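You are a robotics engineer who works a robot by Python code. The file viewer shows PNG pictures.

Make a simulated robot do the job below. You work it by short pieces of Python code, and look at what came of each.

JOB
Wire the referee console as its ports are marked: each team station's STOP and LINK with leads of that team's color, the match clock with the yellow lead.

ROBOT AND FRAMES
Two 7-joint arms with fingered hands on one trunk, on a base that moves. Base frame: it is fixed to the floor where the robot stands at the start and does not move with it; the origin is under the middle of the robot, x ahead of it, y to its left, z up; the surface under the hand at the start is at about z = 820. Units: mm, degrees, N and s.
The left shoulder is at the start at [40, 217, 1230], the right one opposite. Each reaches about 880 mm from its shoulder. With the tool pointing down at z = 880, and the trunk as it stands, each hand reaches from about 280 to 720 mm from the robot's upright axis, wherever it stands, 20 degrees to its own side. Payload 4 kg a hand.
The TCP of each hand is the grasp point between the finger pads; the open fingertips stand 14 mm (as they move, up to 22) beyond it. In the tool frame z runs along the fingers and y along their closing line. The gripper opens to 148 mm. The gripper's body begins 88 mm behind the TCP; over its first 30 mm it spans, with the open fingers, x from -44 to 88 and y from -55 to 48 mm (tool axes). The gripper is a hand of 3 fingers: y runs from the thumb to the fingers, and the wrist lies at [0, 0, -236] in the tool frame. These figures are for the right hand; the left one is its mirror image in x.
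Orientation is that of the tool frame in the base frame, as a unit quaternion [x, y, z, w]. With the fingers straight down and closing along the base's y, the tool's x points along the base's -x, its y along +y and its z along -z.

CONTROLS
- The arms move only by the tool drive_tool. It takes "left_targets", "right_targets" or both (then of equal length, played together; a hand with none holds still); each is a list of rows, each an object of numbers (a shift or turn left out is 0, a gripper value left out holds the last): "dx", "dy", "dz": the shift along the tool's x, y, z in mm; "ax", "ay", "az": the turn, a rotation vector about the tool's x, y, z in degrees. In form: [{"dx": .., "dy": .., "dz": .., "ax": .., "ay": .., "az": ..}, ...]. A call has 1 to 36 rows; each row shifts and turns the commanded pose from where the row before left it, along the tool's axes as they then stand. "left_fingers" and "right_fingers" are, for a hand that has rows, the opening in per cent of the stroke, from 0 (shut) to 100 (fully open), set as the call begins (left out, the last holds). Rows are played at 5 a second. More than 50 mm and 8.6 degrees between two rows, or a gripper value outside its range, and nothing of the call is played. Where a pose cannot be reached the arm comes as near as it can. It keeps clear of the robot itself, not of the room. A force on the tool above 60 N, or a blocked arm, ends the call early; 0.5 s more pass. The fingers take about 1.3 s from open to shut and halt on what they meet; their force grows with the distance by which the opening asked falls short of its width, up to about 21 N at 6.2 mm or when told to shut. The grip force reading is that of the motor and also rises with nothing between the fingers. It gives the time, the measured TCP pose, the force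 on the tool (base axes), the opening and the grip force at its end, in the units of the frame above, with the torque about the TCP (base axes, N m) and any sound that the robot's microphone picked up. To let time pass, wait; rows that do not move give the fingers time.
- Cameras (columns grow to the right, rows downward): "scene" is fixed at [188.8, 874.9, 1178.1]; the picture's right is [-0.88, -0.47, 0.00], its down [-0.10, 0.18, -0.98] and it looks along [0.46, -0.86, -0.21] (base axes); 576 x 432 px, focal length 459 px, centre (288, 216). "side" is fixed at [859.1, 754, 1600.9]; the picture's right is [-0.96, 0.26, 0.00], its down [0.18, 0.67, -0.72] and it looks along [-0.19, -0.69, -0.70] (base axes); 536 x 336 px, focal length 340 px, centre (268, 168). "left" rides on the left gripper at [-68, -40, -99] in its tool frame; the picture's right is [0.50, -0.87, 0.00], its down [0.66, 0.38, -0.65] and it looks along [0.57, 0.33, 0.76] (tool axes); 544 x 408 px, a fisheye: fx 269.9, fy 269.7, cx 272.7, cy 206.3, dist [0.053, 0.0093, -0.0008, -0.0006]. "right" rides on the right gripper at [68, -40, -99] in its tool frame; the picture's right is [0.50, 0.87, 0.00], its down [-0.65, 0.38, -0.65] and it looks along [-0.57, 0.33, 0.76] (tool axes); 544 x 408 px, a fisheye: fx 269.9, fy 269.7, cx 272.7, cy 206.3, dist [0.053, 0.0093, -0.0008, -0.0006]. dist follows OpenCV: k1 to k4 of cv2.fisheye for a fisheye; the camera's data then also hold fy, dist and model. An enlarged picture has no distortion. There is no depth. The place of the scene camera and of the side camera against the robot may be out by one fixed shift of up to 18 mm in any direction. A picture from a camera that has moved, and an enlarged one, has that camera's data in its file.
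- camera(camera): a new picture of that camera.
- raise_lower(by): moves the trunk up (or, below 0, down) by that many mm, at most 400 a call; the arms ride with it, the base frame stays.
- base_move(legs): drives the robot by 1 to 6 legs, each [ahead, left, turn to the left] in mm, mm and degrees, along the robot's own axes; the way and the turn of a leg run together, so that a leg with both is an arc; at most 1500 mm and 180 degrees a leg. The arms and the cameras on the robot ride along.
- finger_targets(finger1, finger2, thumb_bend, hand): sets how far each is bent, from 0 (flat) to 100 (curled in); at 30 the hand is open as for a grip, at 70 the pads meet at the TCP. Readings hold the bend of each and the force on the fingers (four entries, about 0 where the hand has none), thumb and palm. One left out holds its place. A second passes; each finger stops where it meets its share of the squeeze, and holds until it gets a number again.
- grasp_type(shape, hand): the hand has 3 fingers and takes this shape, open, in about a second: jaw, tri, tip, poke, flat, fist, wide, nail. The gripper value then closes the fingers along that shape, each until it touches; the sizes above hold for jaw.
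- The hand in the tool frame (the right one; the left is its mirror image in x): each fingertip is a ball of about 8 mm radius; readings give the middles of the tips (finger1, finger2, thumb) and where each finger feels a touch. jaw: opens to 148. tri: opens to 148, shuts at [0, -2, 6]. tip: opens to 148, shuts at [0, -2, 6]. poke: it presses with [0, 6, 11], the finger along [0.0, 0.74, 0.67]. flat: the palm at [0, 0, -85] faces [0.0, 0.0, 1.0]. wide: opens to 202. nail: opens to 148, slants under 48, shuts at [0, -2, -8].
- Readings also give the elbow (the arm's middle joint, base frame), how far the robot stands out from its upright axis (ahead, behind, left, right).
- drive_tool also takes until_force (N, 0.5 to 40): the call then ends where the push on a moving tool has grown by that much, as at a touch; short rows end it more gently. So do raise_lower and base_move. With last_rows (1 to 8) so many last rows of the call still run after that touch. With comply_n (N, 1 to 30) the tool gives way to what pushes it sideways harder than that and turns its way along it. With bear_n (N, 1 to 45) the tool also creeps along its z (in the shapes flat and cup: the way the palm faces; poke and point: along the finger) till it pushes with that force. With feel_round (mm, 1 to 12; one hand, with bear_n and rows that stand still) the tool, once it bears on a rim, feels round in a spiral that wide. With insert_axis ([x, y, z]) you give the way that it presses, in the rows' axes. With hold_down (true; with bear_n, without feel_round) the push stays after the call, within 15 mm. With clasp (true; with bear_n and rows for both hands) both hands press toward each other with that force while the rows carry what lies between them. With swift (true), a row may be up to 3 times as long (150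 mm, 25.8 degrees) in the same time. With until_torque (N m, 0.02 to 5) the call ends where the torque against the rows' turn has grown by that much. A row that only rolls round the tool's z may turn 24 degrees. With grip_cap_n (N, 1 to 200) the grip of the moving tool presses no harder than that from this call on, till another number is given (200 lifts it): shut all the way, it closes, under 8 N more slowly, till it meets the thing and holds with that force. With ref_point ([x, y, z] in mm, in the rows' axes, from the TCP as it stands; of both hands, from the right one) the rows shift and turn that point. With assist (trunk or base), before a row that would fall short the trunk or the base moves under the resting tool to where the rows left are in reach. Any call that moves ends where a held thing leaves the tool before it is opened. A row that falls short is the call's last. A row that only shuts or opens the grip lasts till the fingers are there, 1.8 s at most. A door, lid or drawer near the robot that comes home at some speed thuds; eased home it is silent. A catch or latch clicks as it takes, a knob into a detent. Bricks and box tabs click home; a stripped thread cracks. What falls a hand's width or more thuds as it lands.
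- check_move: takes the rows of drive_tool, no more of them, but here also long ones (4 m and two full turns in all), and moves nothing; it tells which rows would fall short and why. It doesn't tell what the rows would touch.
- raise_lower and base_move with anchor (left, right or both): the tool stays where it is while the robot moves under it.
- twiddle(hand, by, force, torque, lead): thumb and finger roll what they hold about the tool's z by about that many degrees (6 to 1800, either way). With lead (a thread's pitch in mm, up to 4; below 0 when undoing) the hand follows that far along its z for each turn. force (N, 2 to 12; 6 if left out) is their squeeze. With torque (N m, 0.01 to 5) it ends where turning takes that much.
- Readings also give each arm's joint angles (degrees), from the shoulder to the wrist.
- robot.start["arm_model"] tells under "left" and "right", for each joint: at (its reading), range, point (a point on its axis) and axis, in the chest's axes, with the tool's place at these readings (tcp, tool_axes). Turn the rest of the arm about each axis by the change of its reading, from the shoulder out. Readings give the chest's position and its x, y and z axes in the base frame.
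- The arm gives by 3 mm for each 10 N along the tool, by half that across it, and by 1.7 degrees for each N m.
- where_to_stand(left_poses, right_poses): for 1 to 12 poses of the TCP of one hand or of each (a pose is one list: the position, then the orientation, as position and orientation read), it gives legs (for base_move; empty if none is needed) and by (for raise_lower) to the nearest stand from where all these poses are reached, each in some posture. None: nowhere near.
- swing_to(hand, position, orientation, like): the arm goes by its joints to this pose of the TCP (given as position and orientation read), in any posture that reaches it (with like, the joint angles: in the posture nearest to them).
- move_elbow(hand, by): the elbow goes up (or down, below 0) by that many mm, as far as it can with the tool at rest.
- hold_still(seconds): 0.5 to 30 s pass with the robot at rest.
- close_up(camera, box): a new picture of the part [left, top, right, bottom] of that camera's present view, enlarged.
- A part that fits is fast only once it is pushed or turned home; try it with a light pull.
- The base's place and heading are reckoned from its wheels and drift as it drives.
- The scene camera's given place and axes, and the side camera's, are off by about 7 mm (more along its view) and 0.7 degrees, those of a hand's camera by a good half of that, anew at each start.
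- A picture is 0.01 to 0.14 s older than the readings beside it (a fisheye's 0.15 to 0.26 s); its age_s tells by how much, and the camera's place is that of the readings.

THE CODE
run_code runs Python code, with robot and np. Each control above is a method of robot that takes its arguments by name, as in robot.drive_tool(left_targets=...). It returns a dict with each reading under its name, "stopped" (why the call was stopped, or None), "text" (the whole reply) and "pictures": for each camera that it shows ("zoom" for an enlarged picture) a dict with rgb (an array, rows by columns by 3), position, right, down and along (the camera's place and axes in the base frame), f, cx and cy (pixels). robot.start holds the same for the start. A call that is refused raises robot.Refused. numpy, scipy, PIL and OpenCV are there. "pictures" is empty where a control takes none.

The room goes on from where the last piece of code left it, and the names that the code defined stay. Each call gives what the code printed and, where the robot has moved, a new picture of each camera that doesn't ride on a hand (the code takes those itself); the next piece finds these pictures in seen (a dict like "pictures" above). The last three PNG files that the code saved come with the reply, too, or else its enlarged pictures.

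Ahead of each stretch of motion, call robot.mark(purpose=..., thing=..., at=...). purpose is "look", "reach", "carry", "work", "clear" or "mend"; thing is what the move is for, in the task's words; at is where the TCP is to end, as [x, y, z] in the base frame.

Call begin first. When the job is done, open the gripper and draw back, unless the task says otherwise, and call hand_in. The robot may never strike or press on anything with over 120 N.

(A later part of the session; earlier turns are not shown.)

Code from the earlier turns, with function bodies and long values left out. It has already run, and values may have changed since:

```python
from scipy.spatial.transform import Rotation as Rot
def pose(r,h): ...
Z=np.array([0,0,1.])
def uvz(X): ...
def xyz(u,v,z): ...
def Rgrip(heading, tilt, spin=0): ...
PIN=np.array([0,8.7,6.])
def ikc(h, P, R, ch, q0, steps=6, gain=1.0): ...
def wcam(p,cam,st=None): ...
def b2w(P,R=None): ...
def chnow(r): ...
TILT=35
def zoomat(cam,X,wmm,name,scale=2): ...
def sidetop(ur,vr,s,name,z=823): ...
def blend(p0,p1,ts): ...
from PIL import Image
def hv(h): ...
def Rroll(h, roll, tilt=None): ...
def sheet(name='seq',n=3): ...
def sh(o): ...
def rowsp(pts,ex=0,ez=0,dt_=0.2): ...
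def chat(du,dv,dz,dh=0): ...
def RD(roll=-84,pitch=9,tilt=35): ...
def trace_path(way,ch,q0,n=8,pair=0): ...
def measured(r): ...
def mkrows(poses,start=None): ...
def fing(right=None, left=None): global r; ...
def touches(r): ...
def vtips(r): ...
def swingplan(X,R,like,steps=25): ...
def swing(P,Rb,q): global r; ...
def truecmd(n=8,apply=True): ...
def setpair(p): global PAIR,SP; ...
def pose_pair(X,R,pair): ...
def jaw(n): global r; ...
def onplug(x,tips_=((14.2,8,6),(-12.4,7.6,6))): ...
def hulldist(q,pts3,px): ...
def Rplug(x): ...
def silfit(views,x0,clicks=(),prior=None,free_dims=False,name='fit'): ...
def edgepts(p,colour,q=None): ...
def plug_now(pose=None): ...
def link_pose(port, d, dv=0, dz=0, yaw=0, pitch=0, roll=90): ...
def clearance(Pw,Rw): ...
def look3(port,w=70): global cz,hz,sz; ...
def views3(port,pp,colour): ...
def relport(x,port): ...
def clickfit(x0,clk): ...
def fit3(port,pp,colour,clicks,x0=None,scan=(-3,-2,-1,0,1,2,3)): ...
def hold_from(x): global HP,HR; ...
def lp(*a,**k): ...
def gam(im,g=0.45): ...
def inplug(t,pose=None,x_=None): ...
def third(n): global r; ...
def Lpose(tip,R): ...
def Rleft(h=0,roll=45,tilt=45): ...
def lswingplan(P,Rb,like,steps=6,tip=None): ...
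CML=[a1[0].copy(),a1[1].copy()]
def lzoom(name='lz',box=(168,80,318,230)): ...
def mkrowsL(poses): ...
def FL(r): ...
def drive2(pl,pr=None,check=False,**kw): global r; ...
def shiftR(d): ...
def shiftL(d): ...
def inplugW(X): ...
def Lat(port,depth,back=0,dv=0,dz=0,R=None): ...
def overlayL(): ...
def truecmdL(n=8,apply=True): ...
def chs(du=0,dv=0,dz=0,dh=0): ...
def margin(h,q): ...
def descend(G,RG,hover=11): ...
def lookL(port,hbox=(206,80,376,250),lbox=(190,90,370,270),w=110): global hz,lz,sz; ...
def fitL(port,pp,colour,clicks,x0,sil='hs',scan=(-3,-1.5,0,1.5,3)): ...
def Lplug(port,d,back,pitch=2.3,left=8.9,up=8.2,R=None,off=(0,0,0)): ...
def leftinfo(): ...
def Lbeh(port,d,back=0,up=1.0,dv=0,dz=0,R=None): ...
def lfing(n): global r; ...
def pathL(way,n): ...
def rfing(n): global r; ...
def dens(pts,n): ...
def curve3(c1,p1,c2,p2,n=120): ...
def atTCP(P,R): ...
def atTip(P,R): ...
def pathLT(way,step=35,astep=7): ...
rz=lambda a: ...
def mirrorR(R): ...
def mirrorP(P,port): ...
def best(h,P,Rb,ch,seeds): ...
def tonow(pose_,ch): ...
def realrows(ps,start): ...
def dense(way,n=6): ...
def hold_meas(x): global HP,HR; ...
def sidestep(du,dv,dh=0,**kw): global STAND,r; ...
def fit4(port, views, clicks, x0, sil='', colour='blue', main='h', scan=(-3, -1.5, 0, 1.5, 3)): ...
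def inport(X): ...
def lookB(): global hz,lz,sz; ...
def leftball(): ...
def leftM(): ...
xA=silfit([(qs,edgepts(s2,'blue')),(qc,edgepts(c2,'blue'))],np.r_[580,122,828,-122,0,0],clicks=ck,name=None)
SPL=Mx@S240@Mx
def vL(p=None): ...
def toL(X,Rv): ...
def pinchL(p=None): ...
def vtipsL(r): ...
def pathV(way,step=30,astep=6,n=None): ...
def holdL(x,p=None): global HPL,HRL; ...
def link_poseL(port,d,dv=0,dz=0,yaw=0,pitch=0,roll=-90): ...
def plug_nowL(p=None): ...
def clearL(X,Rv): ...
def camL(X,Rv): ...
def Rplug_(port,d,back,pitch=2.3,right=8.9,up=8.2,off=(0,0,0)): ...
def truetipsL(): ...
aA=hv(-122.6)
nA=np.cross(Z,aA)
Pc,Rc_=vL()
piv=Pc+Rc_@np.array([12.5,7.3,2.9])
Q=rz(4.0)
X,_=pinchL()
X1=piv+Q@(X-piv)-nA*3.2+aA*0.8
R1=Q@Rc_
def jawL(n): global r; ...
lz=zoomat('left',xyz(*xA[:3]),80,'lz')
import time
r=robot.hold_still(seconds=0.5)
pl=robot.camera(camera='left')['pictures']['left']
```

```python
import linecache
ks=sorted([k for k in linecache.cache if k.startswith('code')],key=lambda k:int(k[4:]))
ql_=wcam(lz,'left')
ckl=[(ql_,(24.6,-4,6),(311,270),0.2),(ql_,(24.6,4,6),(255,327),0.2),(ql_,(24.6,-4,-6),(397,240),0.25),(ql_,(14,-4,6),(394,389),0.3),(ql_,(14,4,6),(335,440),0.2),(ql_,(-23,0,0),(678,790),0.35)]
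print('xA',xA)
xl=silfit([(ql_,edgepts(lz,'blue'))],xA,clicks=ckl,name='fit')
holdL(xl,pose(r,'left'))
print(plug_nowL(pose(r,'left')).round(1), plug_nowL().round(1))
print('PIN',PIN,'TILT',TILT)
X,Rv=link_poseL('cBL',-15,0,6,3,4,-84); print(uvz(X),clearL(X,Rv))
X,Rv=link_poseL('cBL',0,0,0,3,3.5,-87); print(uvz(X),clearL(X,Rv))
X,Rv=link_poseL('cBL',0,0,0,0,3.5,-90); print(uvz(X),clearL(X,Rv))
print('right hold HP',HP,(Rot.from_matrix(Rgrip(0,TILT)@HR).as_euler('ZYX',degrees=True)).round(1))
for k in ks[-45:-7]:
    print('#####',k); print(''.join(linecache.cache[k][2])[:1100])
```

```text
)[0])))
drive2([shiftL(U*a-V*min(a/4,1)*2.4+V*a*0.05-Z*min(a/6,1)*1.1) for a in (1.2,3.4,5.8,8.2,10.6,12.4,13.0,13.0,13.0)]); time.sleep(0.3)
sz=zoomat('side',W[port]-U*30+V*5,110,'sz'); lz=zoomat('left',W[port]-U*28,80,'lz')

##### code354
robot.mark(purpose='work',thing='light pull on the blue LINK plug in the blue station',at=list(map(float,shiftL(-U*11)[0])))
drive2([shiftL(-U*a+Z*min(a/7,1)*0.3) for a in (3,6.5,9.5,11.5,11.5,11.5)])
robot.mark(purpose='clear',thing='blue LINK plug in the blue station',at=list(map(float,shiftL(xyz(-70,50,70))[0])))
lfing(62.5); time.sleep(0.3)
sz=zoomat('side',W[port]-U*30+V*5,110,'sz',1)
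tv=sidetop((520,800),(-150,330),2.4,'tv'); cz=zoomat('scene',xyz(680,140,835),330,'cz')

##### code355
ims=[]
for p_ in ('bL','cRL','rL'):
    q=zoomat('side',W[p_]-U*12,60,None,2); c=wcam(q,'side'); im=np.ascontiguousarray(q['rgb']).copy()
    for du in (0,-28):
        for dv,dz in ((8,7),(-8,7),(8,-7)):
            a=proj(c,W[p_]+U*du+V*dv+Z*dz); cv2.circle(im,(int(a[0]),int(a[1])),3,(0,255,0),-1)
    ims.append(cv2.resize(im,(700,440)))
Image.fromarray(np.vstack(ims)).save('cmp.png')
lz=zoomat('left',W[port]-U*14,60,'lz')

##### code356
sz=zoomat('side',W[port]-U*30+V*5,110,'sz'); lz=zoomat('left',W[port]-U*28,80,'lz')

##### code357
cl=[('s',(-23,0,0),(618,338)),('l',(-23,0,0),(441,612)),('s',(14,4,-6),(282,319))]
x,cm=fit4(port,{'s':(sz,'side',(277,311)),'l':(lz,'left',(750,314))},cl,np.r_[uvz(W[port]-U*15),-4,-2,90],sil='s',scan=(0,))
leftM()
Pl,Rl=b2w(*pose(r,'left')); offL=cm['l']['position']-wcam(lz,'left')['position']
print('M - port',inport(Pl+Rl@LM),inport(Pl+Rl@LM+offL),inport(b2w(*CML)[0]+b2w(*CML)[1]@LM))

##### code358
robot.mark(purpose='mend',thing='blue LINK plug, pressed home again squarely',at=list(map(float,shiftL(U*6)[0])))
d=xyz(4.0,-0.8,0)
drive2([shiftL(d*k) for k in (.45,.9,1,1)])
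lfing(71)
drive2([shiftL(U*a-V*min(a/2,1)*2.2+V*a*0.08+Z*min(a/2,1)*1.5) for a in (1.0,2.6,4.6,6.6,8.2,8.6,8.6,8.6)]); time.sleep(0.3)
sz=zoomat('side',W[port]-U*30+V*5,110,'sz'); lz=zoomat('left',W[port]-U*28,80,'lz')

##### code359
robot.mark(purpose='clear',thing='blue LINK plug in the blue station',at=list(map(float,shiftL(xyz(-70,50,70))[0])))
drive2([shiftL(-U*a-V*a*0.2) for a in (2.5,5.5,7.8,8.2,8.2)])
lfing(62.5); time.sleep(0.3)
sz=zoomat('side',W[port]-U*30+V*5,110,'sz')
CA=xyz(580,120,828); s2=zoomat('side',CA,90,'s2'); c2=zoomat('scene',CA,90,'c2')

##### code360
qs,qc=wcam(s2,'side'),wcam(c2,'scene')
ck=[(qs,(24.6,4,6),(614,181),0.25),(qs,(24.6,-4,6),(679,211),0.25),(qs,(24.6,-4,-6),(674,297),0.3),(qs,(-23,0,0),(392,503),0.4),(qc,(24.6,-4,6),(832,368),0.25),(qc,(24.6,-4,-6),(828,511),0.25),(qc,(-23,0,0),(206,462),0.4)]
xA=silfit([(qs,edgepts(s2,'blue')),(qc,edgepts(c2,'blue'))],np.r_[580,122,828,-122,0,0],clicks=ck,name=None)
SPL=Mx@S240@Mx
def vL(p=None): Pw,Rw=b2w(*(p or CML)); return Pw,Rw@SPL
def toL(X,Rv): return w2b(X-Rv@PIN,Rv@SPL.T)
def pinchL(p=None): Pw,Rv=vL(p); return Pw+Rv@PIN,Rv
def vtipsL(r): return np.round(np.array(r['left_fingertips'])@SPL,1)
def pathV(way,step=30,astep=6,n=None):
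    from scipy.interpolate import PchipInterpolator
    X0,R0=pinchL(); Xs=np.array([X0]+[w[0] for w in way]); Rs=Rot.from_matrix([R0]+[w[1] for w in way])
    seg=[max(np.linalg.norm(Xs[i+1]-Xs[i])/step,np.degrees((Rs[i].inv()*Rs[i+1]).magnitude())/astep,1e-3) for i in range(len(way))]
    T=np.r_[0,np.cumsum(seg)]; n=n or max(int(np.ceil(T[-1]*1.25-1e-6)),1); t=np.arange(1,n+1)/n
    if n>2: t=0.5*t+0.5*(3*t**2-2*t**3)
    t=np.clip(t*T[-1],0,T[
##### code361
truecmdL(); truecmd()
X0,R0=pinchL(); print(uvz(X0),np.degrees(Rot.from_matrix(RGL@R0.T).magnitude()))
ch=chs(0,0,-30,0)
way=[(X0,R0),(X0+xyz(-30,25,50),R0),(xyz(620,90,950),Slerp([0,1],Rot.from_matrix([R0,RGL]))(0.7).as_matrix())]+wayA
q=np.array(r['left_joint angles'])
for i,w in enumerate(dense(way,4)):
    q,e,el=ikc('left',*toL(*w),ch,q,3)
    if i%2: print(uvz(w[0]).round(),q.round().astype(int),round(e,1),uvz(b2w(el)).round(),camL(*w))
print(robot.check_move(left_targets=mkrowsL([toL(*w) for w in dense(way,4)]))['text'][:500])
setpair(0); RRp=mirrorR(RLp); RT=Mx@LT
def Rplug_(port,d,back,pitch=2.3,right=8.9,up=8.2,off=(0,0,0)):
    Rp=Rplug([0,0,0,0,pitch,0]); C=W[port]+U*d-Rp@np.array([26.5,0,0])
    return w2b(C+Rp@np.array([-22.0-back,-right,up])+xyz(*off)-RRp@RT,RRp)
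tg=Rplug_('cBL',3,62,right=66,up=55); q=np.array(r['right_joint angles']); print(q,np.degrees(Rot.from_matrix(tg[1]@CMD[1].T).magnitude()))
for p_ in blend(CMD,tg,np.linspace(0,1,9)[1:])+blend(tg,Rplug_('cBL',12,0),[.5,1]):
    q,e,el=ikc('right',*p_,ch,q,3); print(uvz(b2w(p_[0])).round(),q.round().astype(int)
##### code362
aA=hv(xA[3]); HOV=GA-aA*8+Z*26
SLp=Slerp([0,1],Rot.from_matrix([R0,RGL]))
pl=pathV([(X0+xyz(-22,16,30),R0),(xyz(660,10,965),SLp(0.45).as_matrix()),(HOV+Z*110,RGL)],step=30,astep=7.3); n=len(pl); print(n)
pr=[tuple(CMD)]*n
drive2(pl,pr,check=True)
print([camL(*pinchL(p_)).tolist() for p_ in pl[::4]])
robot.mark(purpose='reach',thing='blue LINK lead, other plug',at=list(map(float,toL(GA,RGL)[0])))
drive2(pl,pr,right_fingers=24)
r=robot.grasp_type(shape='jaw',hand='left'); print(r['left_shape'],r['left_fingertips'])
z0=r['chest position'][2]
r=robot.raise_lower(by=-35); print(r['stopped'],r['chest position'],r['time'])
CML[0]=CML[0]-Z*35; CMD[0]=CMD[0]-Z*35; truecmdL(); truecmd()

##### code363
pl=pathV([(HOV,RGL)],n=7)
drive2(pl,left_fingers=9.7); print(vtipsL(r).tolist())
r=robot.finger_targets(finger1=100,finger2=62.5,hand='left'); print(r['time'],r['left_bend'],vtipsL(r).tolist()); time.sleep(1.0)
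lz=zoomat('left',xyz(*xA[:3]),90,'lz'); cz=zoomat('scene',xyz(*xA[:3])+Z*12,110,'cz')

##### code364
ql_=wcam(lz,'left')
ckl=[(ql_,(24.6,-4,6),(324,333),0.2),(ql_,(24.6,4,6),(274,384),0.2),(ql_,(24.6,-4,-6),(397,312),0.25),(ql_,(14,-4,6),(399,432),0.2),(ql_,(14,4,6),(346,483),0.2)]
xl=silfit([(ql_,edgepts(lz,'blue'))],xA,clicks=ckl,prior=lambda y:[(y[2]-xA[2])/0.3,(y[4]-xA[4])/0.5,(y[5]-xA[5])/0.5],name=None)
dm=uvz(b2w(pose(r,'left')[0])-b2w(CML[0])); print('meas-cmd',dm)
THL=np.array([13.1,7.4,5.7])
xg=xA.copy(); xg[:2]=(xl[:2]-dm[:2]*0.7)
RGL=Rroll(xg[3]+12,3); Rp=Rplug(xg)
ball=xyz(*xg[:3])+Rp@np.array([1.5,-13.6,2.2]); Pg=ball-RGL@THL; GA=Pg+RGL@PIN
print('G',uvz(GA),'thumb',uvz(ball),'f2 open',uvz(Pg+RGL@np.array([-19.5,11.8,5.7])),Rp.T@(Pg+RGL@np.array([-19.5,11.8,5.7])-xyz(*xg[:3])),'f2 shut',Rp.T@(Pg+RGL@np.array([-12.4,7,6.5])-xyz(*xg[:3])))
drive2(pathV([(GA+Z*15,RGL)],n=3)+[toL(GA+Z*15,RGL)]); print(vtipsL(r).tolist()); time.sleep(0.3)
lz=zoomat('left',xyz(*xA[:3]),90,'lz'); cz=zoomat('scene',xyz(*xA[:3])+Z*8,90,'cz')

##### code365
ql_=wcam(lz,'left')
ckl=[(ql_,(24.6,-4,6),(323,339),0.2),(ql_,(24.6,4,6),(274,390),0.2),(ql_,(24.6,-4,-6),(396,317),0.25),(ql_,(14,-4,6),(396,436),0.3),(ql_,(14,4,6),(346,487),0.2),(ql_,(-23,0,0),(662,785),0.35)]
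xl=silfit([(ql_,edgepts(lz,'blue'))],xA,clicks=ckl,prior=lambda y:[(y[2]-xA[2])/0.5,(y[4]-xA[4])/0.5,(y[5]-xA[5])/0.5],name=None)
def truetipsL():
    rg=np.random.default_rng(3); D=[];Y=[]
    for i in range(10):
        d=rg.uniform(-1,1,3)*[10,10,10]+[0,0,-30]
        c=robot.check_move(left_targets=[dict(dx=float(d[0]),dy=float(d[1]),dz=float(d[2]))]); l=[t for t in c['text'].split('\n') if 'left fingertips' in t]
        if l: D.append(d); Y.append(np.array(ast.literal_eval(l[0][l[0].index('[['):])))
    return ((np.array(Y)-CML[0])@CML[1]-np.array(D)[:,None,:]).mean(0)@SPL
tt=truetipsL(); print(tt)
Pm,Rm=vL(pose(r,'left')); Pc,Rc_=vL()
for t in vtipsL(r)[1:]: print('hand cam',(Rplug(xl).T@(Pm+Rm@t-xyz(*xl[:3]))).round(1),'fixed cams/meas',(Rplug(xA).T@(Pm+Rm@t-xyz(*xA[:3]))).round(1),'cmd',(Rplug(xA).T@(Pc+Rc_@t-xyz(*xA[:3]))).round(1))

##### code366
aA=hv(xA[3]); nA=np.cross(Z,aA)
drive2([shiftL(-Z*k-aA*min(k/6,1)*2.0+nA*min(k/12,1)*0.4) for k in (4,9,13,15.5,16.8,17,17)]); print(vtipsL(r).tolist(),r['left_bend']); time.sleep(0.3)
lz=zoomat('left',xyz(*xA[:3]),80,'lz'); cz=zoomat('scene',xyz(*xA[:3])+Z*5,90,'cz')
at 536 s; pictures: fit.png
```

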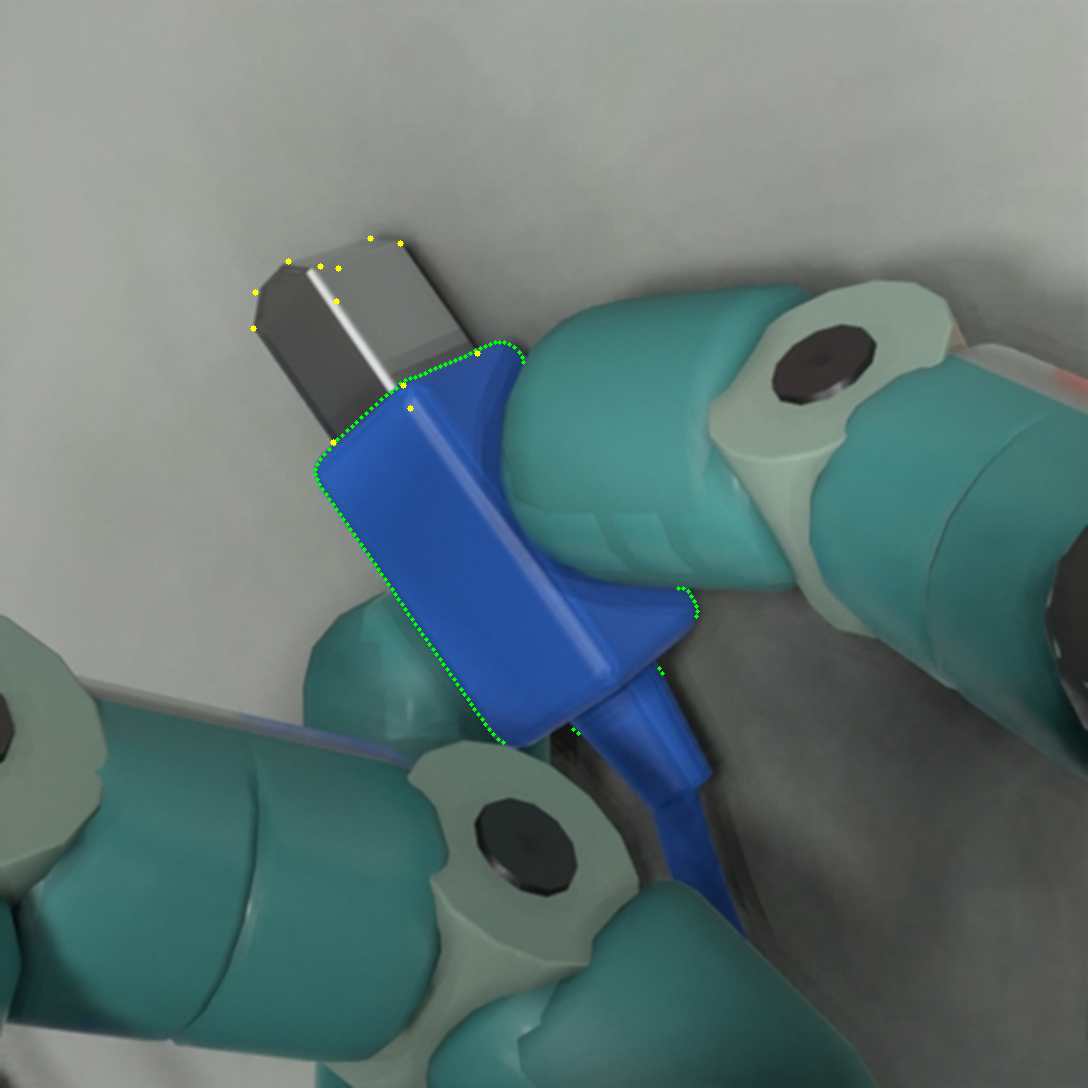

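```python
print('xl',xl.round(1),'xA',xA.round(1))
holdL(xl,pose(r,'left'))
print(plug_nowL(pose(r,'left')).round(1), plug_nowL().round(1))
print('PIN',PIN,'TILT',TILT)
for a in [(-15,0,6,3,4,-84),(0,0,0,3,3.5,-87),(0,0,0,0,3.5,-90)]:
    X,Rv=link_poseL('cBL',*a); print(a,uvz(X).round(1),clearL(X,Rv))
print('right hold HP',HP,(Rot.from_matrix(Rgrip(0,TILT)@HR).as_euler('ZYX',degrees=True)).round(1))
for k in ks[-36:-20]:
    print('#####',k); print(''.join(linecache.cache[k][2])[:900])
```

```text
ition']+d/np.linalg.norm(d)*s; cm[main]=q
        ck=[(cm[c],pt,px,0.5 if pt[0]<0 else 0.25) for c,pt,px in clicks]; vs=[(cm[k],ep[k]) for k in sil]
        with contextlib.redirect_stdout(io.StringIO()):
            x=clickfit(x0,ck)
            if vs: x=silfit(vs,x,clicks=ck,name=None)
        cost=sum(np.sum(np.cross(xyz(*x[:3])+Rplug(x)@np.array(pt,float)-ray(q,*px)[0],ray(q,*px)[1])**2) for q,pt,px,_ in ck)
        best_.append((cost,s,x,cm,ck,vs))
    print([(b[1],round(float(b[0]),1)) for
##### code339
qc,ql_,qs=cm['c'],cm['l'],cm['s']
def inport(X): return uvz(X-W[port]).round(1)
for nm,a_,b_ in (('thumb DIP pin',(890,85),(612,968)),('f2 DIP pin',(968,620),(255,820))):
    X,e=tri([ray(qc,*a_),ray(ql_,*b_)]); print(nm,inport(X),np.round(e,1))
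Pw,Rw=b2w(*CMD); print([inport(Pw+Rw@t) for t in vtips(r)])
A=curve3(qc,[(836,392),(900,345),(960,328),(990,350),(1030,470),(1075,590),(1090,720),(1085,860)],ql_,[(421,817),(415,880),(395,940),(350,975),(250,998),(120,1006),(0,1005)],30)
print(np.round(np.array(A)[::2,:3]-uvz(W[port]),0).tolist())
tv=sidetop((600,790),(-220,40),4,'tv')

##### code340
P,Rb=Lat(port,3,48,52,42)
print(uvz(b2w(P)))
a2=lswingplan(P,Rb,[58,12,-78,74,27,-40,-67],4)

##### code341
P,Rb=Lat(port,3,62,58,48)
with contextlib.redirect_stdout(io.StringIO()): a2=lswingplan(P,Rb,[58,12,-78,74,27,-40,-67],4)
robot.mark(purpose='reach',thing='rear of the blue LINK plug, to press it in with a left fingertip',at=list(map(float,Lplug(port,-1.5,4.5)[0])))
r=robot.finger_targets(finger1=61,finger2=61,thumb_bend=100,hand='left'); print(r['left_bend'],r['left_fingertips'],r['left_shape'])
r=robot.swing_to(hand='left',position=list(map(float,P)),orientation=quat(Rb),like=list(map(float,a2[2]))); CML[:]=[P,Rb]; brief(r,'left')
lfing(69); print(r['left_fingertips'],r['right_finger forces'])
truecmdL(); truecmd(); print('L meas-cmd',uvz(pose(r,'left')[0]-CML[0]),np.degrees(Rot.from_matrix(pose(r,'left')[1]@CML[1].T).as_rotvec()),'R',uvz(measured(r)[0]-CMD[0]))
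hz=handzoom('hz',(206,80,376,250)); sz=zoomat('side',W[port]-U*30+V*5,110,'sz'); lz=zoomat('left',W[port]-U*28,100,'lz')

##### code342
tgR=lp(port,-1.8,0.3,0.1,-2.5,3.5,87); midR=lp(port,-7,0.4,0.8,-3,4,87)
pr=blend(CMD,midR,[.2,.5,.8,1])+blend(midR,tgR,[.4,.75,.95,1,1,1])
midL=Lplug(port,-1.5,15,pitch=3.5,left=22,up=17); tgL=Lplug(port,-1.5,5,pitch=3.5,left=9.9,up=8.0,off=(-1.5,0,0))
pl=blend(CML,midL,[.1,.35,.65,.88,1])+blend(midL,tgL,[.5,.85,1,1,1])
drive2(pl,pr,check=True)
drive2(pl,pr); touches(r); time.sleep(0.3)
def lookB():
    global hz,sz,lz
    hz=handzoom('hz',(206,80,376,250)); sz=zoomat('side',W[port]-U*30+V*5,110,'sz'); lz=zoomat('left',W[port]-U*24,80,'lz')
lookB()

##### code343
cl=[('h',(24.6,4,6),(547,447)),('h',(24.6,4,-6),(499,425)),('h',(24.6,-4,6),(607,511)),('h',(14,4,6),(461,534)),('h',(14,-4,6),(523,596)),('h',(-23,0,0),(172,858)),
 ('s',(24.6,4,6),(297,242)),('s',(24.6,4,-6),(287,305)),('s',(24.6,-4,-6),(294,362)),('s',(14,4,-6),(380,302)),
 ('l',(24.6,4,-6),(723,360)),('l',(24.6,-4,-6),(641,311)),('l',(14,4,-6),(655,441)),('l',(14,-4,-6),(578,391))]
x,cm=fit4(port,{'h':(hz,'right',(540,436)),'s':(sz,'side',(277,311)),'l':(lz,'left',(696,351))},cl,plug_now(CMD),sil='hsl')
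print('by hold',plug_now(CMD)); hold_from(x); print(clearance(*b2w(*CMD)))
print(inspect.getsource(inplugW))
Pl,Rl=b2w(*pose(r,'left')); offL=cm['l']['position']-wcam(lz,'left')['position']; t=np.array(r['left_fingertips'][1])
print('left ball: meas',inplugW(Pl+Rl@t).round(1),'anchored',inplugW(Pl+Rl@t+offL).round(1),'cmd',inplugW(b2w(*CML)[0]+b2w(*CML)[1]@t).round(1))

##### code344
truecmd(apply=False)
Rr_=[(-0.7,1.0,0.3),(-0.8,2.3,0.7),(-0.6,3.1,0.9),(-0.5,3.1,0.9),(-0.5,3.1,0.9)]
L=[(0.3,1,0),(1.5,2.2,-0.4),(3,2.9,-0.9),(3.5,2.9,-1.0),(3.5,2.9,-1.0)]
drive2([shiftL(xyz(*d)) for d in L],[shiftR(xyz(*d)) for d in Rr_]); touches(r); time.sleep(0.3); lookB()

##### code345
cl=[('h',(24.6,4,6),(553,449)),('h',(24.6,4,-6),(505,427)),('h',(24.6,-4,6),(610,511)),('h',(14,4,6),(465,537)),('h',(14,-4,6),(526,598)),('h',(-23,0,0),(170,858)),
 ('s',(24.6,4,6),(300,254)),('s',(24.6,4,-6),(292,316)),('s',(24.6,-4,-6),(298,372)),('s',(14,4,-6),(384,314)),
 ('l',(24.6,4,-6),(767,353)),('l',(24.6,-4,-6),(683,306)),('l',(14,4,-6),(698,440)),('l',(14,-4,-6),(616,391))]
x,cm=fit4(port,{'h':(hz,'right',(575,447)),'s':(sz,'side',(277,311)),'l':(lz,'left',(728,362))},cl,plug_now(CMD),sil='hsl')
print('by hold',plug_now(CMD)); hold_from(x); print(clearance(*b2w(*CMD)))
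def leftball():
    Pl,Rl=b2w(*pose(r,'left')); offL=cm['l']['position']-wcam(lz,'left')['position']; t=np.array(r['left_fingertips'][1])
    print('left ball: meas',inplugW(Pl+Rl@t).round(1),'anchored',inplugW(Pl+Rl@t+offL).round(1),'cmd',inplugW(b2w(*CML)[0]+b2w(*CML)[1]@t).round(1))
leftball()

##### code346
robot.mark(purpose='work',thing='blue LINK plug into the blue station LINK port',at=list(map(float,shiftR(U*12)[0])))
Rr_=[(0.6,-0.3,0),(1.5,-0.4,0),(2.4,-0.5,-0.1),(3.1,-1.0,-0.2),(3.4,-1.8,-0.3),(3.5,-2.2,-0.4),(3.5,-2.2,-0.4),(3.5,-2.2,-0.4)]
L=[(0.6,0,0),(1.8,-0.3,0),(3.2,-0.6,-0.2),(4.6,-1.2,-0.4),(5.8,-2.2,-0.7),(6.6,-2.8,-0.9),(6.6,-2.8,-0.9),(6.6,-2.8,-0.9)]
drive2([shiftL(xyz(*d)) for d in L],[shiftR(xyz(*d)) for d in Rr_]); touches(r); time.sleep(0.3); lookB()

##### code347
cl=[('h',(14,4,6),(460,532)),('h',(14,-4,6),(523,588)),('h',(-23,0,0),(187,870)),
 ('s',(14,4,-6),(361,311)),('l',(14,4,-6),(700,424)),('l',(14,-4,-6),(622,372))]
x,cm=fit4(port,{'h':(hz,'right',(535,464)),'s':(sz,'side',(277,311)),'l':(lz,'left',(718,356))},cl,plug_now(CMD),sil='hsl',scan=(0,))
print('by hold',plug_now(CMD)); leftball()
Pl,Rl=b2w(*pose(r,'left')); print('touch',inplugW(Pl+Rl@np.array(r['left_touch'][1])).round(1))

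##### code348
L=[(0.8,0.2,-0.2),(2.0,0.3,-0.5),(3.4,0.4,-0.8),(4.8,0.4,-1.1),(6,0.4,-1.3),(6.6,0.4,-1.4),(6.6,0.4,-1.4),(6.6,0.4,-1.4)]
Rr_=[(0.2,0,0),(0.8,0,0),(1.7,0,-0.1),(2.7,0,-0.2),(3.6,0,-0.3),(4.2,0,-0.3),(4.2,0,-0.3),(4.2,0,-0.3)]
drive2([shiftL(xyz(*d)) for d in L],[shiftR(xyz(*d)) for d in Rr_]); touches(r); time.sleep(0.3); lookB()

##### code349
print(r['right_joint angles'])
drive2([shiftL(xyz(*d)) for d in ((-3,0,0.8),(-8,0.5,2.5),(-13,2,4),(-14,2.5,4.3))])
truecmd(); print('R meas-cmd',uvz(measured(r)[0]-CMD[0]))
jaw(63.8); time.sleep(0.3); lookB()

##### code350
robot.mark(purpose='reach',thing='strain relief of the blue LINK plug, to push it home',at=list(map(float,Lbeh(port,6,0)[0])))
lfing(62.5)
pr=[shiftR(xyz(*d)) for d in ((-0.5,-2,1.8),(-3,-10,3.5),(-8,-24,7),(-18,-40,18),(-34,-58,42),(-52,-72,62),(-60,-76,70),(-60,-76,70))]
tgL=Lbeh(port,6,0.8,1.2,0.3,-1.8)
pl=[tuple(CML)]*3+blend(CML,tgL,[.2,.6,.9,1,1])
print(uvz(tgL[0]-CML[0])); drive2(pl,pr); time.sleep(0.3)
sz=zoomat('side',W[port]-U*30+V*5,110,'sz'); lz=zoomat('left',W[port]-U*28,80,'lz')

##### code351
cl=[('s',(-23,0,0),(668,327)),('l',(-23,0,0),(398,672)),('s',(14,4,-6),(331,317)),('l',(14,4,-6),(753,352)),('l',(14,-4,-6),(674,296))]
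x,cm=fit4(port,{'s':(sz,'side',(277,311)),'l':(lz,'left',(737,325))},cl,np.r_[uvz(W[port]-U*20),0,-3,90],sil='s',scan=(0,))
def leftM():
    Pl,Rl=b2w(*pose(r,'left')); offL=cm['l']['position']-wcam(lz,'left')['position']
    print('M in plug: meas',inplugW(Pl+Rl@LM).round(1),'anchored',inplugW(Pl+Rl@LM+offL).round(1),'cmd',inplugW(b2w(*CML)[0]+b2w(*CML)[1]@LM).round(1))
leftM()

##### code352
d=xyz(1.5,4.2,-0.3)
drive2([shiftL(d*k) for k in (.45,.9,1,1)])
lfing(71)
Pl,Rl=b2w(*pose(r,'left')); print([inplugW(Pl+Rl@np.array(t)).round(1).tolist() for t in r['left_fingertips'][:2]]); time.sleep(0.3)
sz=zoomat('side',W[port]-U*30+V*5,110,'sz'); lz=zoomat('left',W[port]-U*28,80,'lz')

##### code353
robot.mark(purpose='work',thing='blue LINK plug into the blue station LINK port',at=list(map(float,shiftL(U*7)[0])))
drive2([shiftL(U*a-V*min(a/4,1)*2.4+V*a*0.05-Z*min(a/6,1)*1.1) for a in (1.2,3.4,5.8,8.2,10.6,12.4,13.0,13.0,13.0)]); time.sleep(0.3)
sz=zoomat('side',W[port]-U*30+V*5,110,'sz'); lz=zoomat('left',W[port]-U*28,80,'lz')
at 536 s; pictures: none, as the robot has not moved
```

```python
print('xl',xl.round(1),'xA',xA.round(1))
holdL(xl,pose(r,'left'))
print(plug_nowL(pose(r,'left')).round(1), plug_nowL().round(1))
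print('PIN',PIN,'TILT',TILT)
for a in [(-15,0,6,3,4,-84),(0,0,0,3,3.5,-87),(0,0,0,0,3.5,-90)]:
    X,Rv=link_poseL('cBL',*a); print(a,uvz(X).round(1),clearL(X,Rv))
print('right hold HP',HP,(Rot.from_matrix(Rgrip(0,TILT)@HR).as_euler('ZYX',degrees=True)).round(1))
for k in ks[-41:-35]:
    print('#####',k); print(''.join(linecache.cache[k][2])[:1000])
```

```text
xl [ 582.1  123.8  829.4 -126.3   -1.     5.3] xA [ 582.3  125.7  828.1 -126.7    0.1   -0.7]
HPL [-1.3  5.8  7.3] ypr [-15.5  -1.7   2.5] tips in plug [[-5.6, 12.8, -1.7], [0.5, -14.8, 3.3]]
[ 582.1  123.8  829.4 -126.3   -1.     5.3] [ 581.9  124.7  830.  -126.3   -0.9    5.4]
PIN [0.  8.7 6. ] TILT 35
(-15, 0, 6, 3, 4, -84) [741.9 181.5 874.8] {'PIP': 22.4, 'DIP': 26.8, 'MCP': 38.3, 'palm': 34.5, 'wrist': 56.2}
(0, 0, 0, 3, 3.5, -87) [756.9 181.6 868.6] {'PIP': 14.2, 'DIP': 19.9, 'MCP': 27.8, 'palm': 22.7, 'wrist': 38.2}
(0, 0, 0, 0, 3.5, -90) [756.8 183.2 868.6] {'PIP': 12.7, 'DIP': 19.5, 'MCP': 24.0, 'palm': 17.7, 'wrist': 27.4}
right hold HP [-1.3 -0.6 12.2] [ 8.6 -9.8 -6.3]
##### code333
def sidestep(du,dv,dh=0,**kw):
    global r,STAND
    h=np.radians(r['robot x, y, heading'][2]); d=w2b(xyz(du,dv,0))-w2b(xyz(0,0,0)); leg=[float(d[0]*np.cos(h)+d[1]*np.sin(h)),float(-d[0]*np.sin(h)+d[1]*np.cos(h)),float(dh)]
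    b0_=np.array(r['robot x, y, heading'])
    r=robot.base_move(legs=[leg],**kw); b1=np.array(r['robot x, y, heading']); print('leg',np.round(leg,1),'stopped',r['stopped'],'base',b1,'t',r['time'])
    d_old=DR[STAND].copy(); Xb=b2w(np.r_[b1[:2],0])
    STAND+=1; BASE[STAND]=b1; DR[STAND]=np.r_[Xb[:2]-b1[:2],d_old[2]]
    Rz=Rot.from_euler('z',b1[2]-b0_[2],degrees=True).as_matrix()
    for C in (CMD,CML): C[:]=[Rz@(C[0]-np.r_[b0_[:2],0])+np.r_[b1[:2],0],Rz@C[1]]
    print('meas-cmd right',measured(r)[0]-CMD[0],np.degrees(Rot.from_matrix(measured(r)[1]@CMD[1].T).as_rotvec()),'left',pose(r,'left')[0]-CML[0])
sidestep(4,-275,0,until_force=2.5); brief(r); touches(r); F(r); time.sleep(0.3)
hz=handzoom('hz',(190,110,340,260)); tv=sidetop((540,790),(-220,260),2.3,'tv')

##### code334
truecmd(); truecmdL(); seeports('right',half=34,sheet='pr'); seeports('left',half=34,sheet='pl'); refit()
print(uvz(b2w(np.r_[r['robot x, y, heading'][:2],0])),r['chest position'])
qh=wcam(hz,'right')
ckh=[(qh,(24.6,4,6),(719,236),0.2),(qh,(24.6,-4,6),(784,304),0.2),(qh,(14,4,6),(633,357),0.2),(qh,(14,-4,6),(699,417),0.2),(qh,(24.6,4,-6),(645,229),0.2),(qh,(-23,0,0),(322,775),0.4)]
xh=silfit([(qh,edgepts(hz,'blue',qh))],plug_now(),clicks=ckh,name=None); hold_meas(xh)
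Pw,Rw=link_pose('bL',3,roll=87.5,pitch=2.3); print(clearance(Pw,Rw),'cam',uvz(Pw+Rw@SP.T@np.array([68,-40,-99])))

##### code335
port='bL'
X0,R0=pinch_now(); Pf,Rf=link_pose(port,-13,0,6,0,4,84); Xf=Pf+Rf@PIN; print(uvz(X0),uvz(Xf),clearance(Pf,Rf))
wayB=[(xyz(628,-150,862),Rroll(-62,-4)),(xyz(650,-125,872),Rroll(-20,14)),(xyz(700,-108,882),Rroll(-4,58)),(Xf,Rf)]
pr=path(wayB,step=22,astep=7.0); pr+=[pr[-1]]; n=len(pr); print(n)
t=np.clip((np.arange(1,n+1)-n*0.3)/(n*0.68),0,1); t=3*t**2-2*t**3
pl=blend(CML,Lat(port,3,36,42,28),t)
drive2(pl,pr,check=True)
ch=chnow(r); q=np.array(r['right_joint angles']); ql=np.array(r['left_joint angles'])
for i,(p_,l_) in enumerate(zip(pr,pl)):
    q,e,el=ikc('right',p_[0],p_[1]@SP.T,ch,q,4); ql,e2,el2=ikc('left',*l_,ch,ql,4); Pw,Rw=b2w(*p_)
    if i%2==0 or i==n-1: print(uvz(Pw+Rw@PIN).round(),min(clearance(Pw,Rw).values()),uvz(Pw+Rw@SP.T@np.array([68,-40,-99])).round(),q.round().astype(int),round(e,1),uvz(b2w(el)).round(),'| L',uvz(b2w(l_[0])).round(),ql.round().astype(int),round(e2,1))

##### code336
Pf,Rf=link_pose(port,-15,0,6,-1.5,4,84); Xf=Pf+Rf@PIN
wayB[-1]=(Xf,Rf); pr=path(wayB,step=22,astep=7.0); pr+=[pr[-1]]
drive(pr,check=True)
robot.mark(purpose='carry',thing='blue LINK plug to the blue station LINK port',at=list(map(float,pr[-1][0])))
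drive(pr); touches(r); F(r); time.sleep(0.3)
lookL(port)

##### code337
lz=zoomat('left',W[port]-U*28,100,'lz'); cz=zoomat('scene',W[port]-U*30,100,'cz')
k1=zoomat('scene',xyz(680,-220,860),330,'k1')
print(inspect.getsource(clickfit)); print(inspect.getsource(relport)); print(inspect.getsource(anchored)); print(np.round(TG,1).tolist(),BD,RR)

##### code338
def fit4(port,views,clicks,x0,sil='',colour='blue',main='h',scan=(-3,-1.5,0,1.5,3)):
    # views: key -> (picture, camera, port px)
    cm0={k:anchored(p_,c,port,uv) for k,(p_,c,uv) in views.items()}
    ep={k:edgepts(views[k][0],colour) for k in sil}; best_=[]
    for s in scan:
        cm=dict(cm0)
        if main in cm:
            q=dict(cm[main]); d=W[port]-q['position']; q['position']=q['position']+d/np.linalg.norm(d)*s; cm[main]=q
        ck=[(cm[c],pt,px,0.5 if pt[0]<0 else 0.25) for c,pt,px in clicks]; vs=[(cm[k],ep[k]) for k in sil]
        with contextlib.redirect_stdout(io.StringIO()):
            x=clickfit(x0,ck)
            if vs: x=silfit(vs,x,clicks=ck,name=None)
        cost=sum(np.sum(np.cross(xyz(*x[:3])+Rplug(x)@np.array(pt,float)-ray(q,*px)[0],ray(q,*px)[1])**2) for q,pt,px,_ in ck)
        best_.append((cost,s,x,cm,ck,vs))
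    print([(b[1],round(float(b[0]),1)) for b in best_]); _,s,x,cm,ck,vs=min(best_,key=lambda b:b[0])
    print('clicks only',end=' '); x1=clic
at 536 s; pictures: none, as the robot has not moved
```

```python
port='cBL'
Xs_,Rs_=link_poseL(port,-15,0,6,3,4,-84)
robot.mark(purpose='carry',thing='blue LINK plug to the console BLUE LINK port',at=list(map(float,toL(Xs_,Rs_)[0])))
drive2([shiftL(xyz(*d)) for d in ((0,0,1.2),(0,0,3.5),(0.5,0.5,8),(1.5,1.5,14),(2.5,2.5,18),(3,3,19))])
print(r['left_bend'],vtipsL(r).tolist(),r['left_touch']); time.sleep(0.3)
lz=zoomat('left',xyz(*plug_nowL()[:3]),80,'lz')
tv=sidetop((520,800),(-120,330),2.4,'tv')
```

```text
t 537.5 stop None P [597.4  -0.9 858.1] uvz [582.8 131.4 858.1] F [0.5, -0.2, -0.4] T [-0.01, 0.01, 0.0] q [ 60.  28. -60.  81. 123. -99.  22.] base [74.9, 48.2, -12.4]
   bend [100.0, 65.0, 66.0] ff [0.0, 1.7, 0.0, 0.0, 1.7, 0.0] tips [[18.4, -11.3, -45.0], [12.7, 8.8, 8.6], [0.2, -15.6, 3.2]] grip 2.0
   > left_touch: [-, [11.2, 1.4, 6.4], [2.1, -9.0, 4.4]]
   > left joints allow a turn about the tool's z of: [220.0, -190.0]
   left meas-cmd [ 0.2 -1.1 -0.1] | right [ 1.2  0.3 -0.3] ff [0.0, 0.1, 0.1, 0.0, 0.0, 0.0]
   left force u,v,z [ 0.5 -0.1 -0.4] ff [0.0, 1.7, 0.0, 0.0, 1.7, 0.0] touch [None, [11.2, 1.4, 6.4], [2.1, -9.0, 4.4]]
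   force u,v,z [1.2 0.2 0.7]
[100.0, 65.0, 66.0] [[0.6, 21.6, -45.0], [-14.0, 6.6, 8.6], [13.4, 8.0, 3.2]] [None, [11.2, 1.4, 6.4], [2.1, -9.0, 4.4]]
at 538 s; pictures: scene, side, lz.png, tv.png
```

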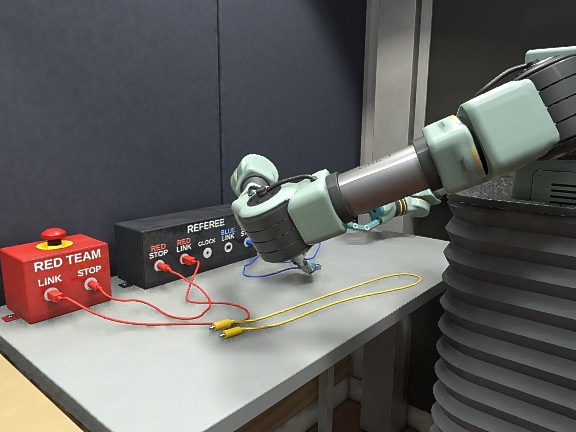

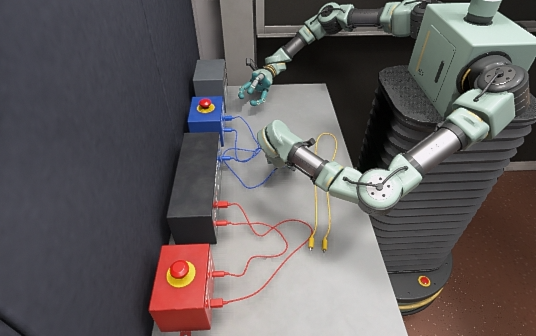

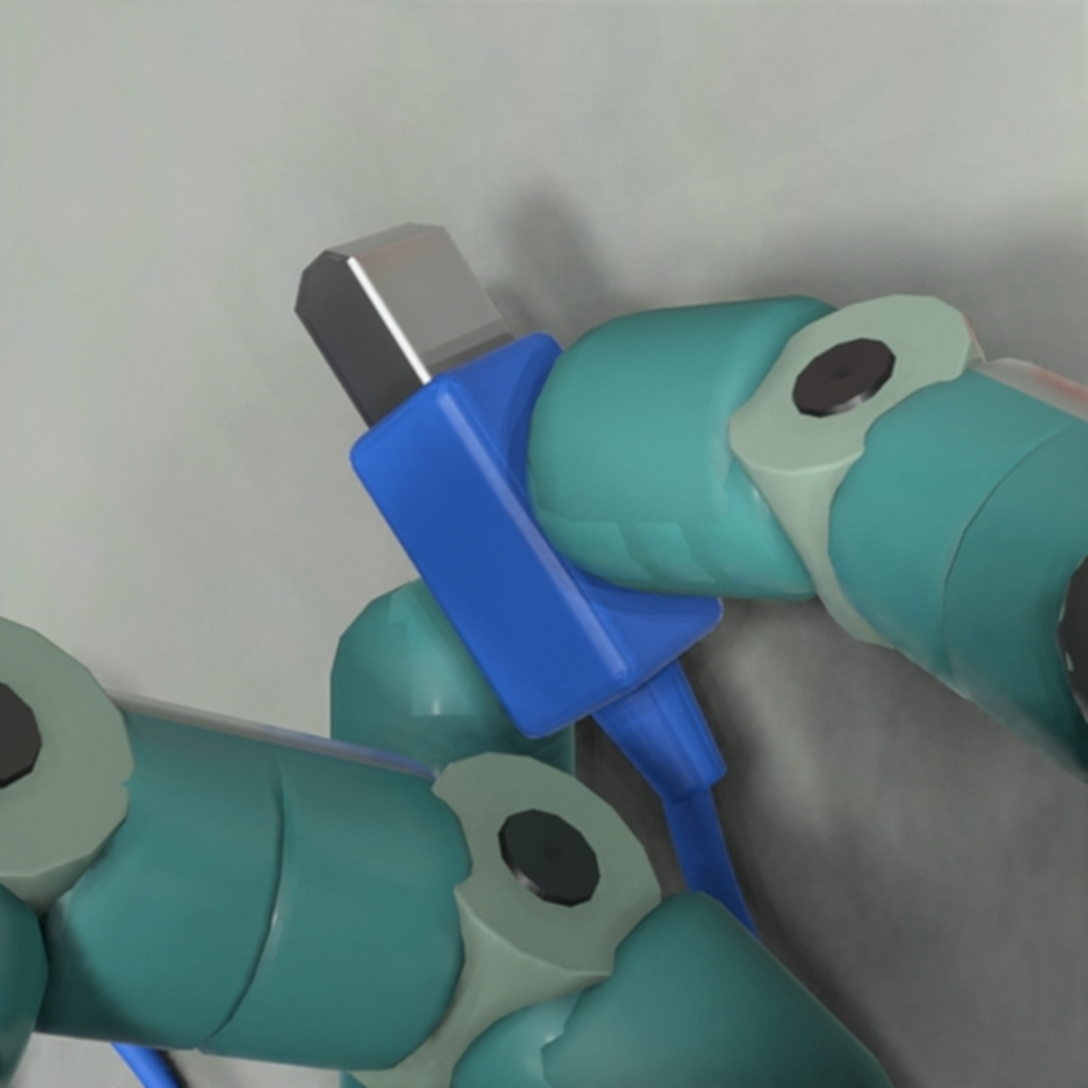

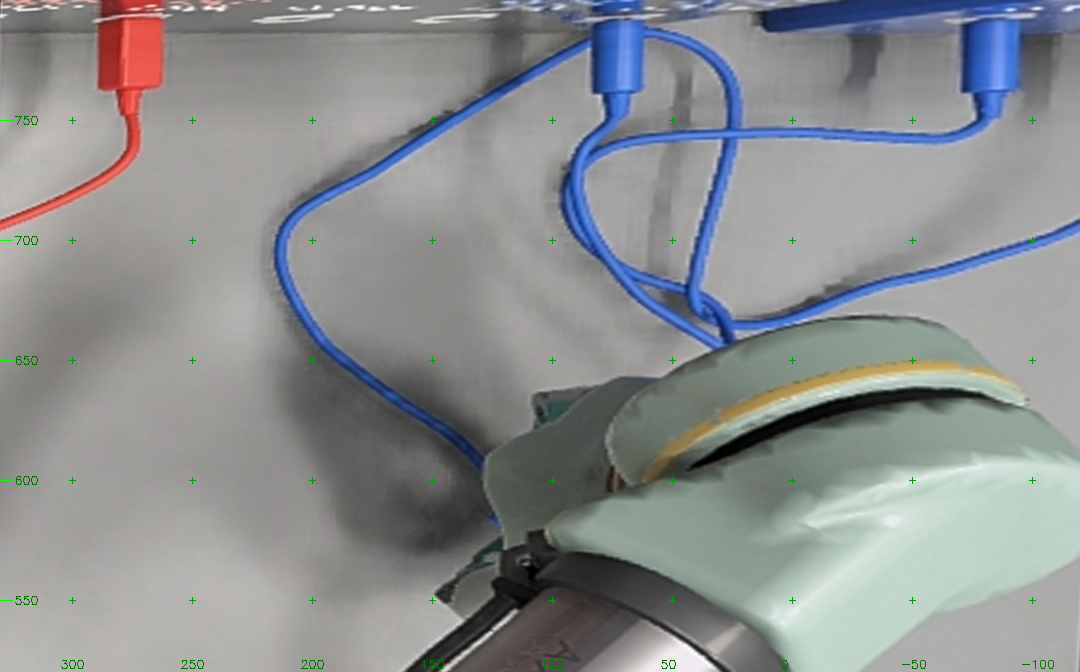

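```python
jawL(76.5); time.sleep(0.6)
lz=zoomat('left',xyz(*plug_nowL()[:3]),80,'lz')
```

```text
t 538.4 bend [100.0, 67.0, 65.0] ff [0.1, 3.8, 0.0, 0.0, 3.9, 0.0] tips [[-10.6, 5.0, 8.4], [15.4, 8.8, 4.7]] touch [None, [-5.0, 6.0, 7.5], [9.2, 6.3, 4.8]]
at 539 s; pictures: scene, side, lz.png
```

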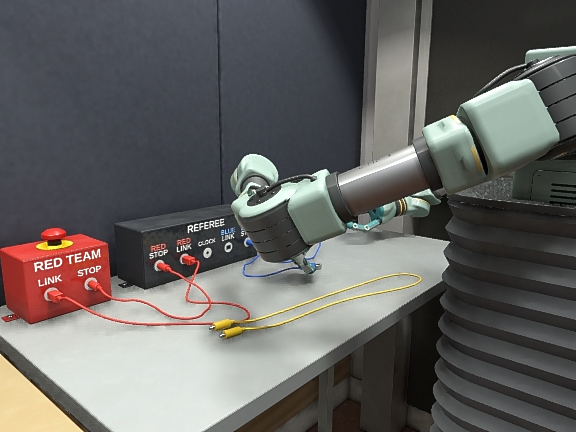

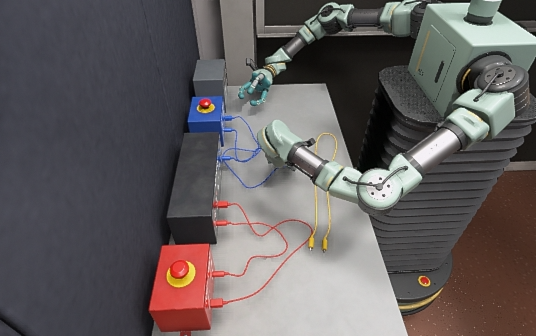

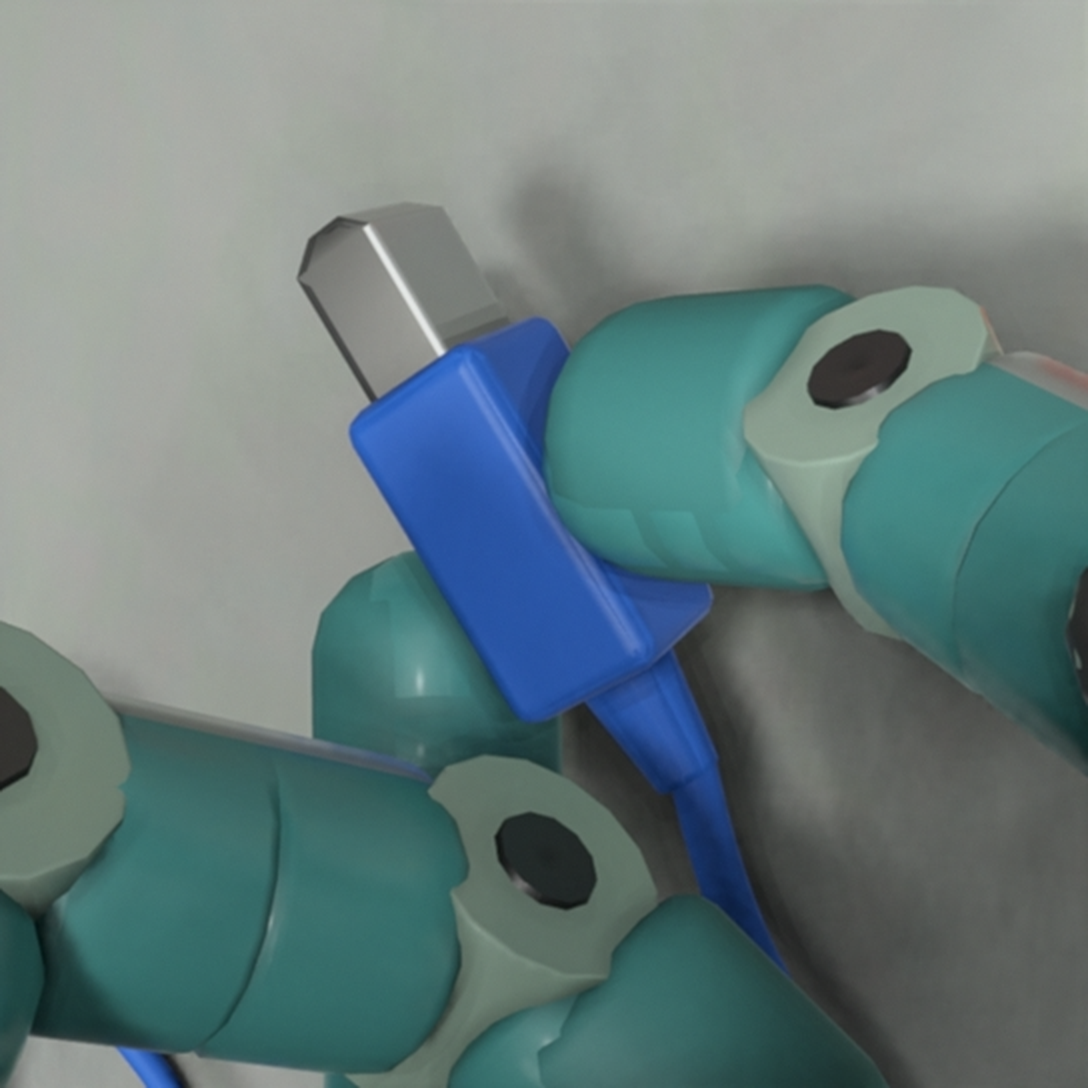

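```python
ql_=wcam(lz,'left')
ckl=[(ql_,(24.6,-4,6),(367,224),0.2),(ql_,(24.6,4,6),(299,277),0.2),(ql_,(24.6,-4,-6),(443,207),0.25),(ql_,(14,-4,6),(442,353),0.3),(ql_,(14,4,6),(373,401),0.2),(ql_,(-23,0,0),(691,775),0.35)]
x0=plug_nowL(pose(r,'left')); x0[5]-=8
xl=silfit([(ql_,edgepts(lz,'blue'))],x0,clicks=ckl,name='fit')
holdL(xl,pose(r,'left'))
for a in [(-15,0,6,3,4,-84),(0,0,0,3,3.5,-87),(0,0,0,0,3.5,-90)]:
    X,Rv=link_poseL('cBL',*a); print(a,uvz(X).round(1),clearL(X,Rv),camL(X,Rv))
Xs_,Rs_=link_poseL(port,-15,0,6,3,4,-84)
wayC=[(xyz(600,135,868),Rroll(-80,-2)),(xyz(660,160,885),Rroll(-28,-40)),(Xs_,Rs_)]
pl=pathV(wayC,step=22,astep=7); print(len(pl))
ch=chnow(r); q=np.array(r['left_joint angles'])
for i,p_ in enumerate(pl):
    q,e,el=ikc('left',*p_,ch,q,4); X,Rv=pinchL(p_)
    if i%2==0 or i==len(pl)-1: print(uvz(X).round(),min(clearL(X,Rv).values()),camL(X,Rv),q.round().astype(int),round(e,1),uvz(b2w(el)).round(),plug_nowL(p_).round()[3:])
drive2(pl,check=True)
```

```text
centre [582.5 126.8 849.5] head -132.6 pitch -2.3 roll 17.0 sd [0.2 0.3 0.5 0.5 0.6 1.1] n [107] rms 0.87 
HPL [1.4 4.9 7.4] ypr [-21.8  -3.4  14.4] tips in plug [[-4.1, 10.8, -3.4], [0.7, -14.3, 3.6]]
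(-15, 0, 6, 3, 4, -84) [740.3 181.3 873.1] {'PIP': 19.5, 'DIP': 25.3, 'MCP': 28.8, 'palm': 20.0, 'wrist': 23.7} [750. 304. 927.]
(0, 0, 0, 3, 3.5, -87) [755.3 181.3 866.9] {'PIP': 11.5, 'DIP': 18.6, 'MCP': 18.2, 'palm': 8.1, 'wrist': 5.3} [764. 307. 914.]
(0, 0, 0, 0, 3.5, -90) [755.2 182.9 866.9] {'PIP': 10.2, 'DIP': 18.3, 'MCP': 14.6, 'palm': 3.1, 'wrist': -5.9} [770. 310. 907.]
30
[586. 131. 851.] 29.5 [522. 174. 961.] [ 60  29 -60  81 122 -97  24] 0.1 [ 397.  430. 1025.] [-130.   -3.   17.]
[589. 132. 856.] 34.6 [523. 166. 968.] [ 60  31 -62  85 119 -92  31] 0.0 [ 394.  440. 1030.] [-122.   -3.   16.]
[594. 133. 862.] 40.2 [526. 156. 976.] [ 60  32 -62  88 115 -88  41] 0.0 [ 389.  450. 1032.] [-113.   -4.   14.]
[600. 135. 868.] 45.1 [533. 145. 984.] [ 61  34 -63  92 109 -84  53] 0.0 [ 385.  458. 1035.] [-102.   -4.   13.]
[609. 138. 873.] 46.4 [552. 147. 994.] [ 59  34 -60  90 111 -82  60] 0.0 [ 381.  461. 1030.] [-92.  -9.   7.]
[620. 143. 877.] 47.5 [ 576.  153. 1004.] [ 58  35 -58  88 112 -79  67] 0.1 [ 376.  465. 1025.] [-80. -13.   0.]
[634. 150. 882.] 48.0 [ 603.  164. 1011.] [ 55  35 -54  86 112 -77  75] 0.0 [ 370.  466. 1016.] [-67. -16.  -8.]
[648. 156. 884.] 47.5 [ 630.  177. 1016.] [ 54  35 -51  84 112 -74  84] 0.1 [ 365.  467. 1011.] [-54. -17. -17.]
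[663. 161. 885.] 45.2 [ 656.  193. 1015.] [ 52  35 -49  82 111 -70  92] 0.1 [ 360.  467. 1003.] [-41. -17. -27.]
[677. 165. 885.] 41.0 [ 682.  218. 1008.] [ 47  31 -39  75 115 -73  95] 0.2 [355. 449. 978.] [-31. -16. -39.]
[691. 169. 884.] 35.4 [703. 242. 996.] [ 44  27 -31  69 118 -75  98] 0.2 [351. 431. 960.] [-21. -14. -51.]
[704. 172. 882.] 30.0 [720. 262. 980.] [ 42  24 -24  64 119 -75 101] 0.1 [348. 415. 946.] [-13. -11. -61.]
[717. 176. 879.] 25.8 [733. 279. 963.] [ 40  21 -20  60 120 -74 104] 0.1 [346. 401. 936.] [ -7.  -6. -70.]
[728. 178. 877.] 22.6 [742. 292. 947.] [ 39  19 -15  57 120 -73 107] 0.0 [345. 387. 928.] [ -2.  -2. -77.]
[737. 180. 874.] 20.4 [748. 301. 933.] [ 38  17 -12  55 120 -71 110] 0.2 [343. 378. 923.] [  2.   2. -82.]
[740. 181. 873.] 19.5 [750. 304. 927.] [ 38  17 -12  55 121 -70 110] 0.2 [343. 375. 921.] [  3.   4. -84.]
check: every row is in reach
left fingertips at the last pose, as now bent (base frame): [[736.0, 60.0, 885.0], [761.0, 15.0, 861.0], [769.0, 19.0, 886.0]]
at 539 s; pictures: scene, side, fit.png
```

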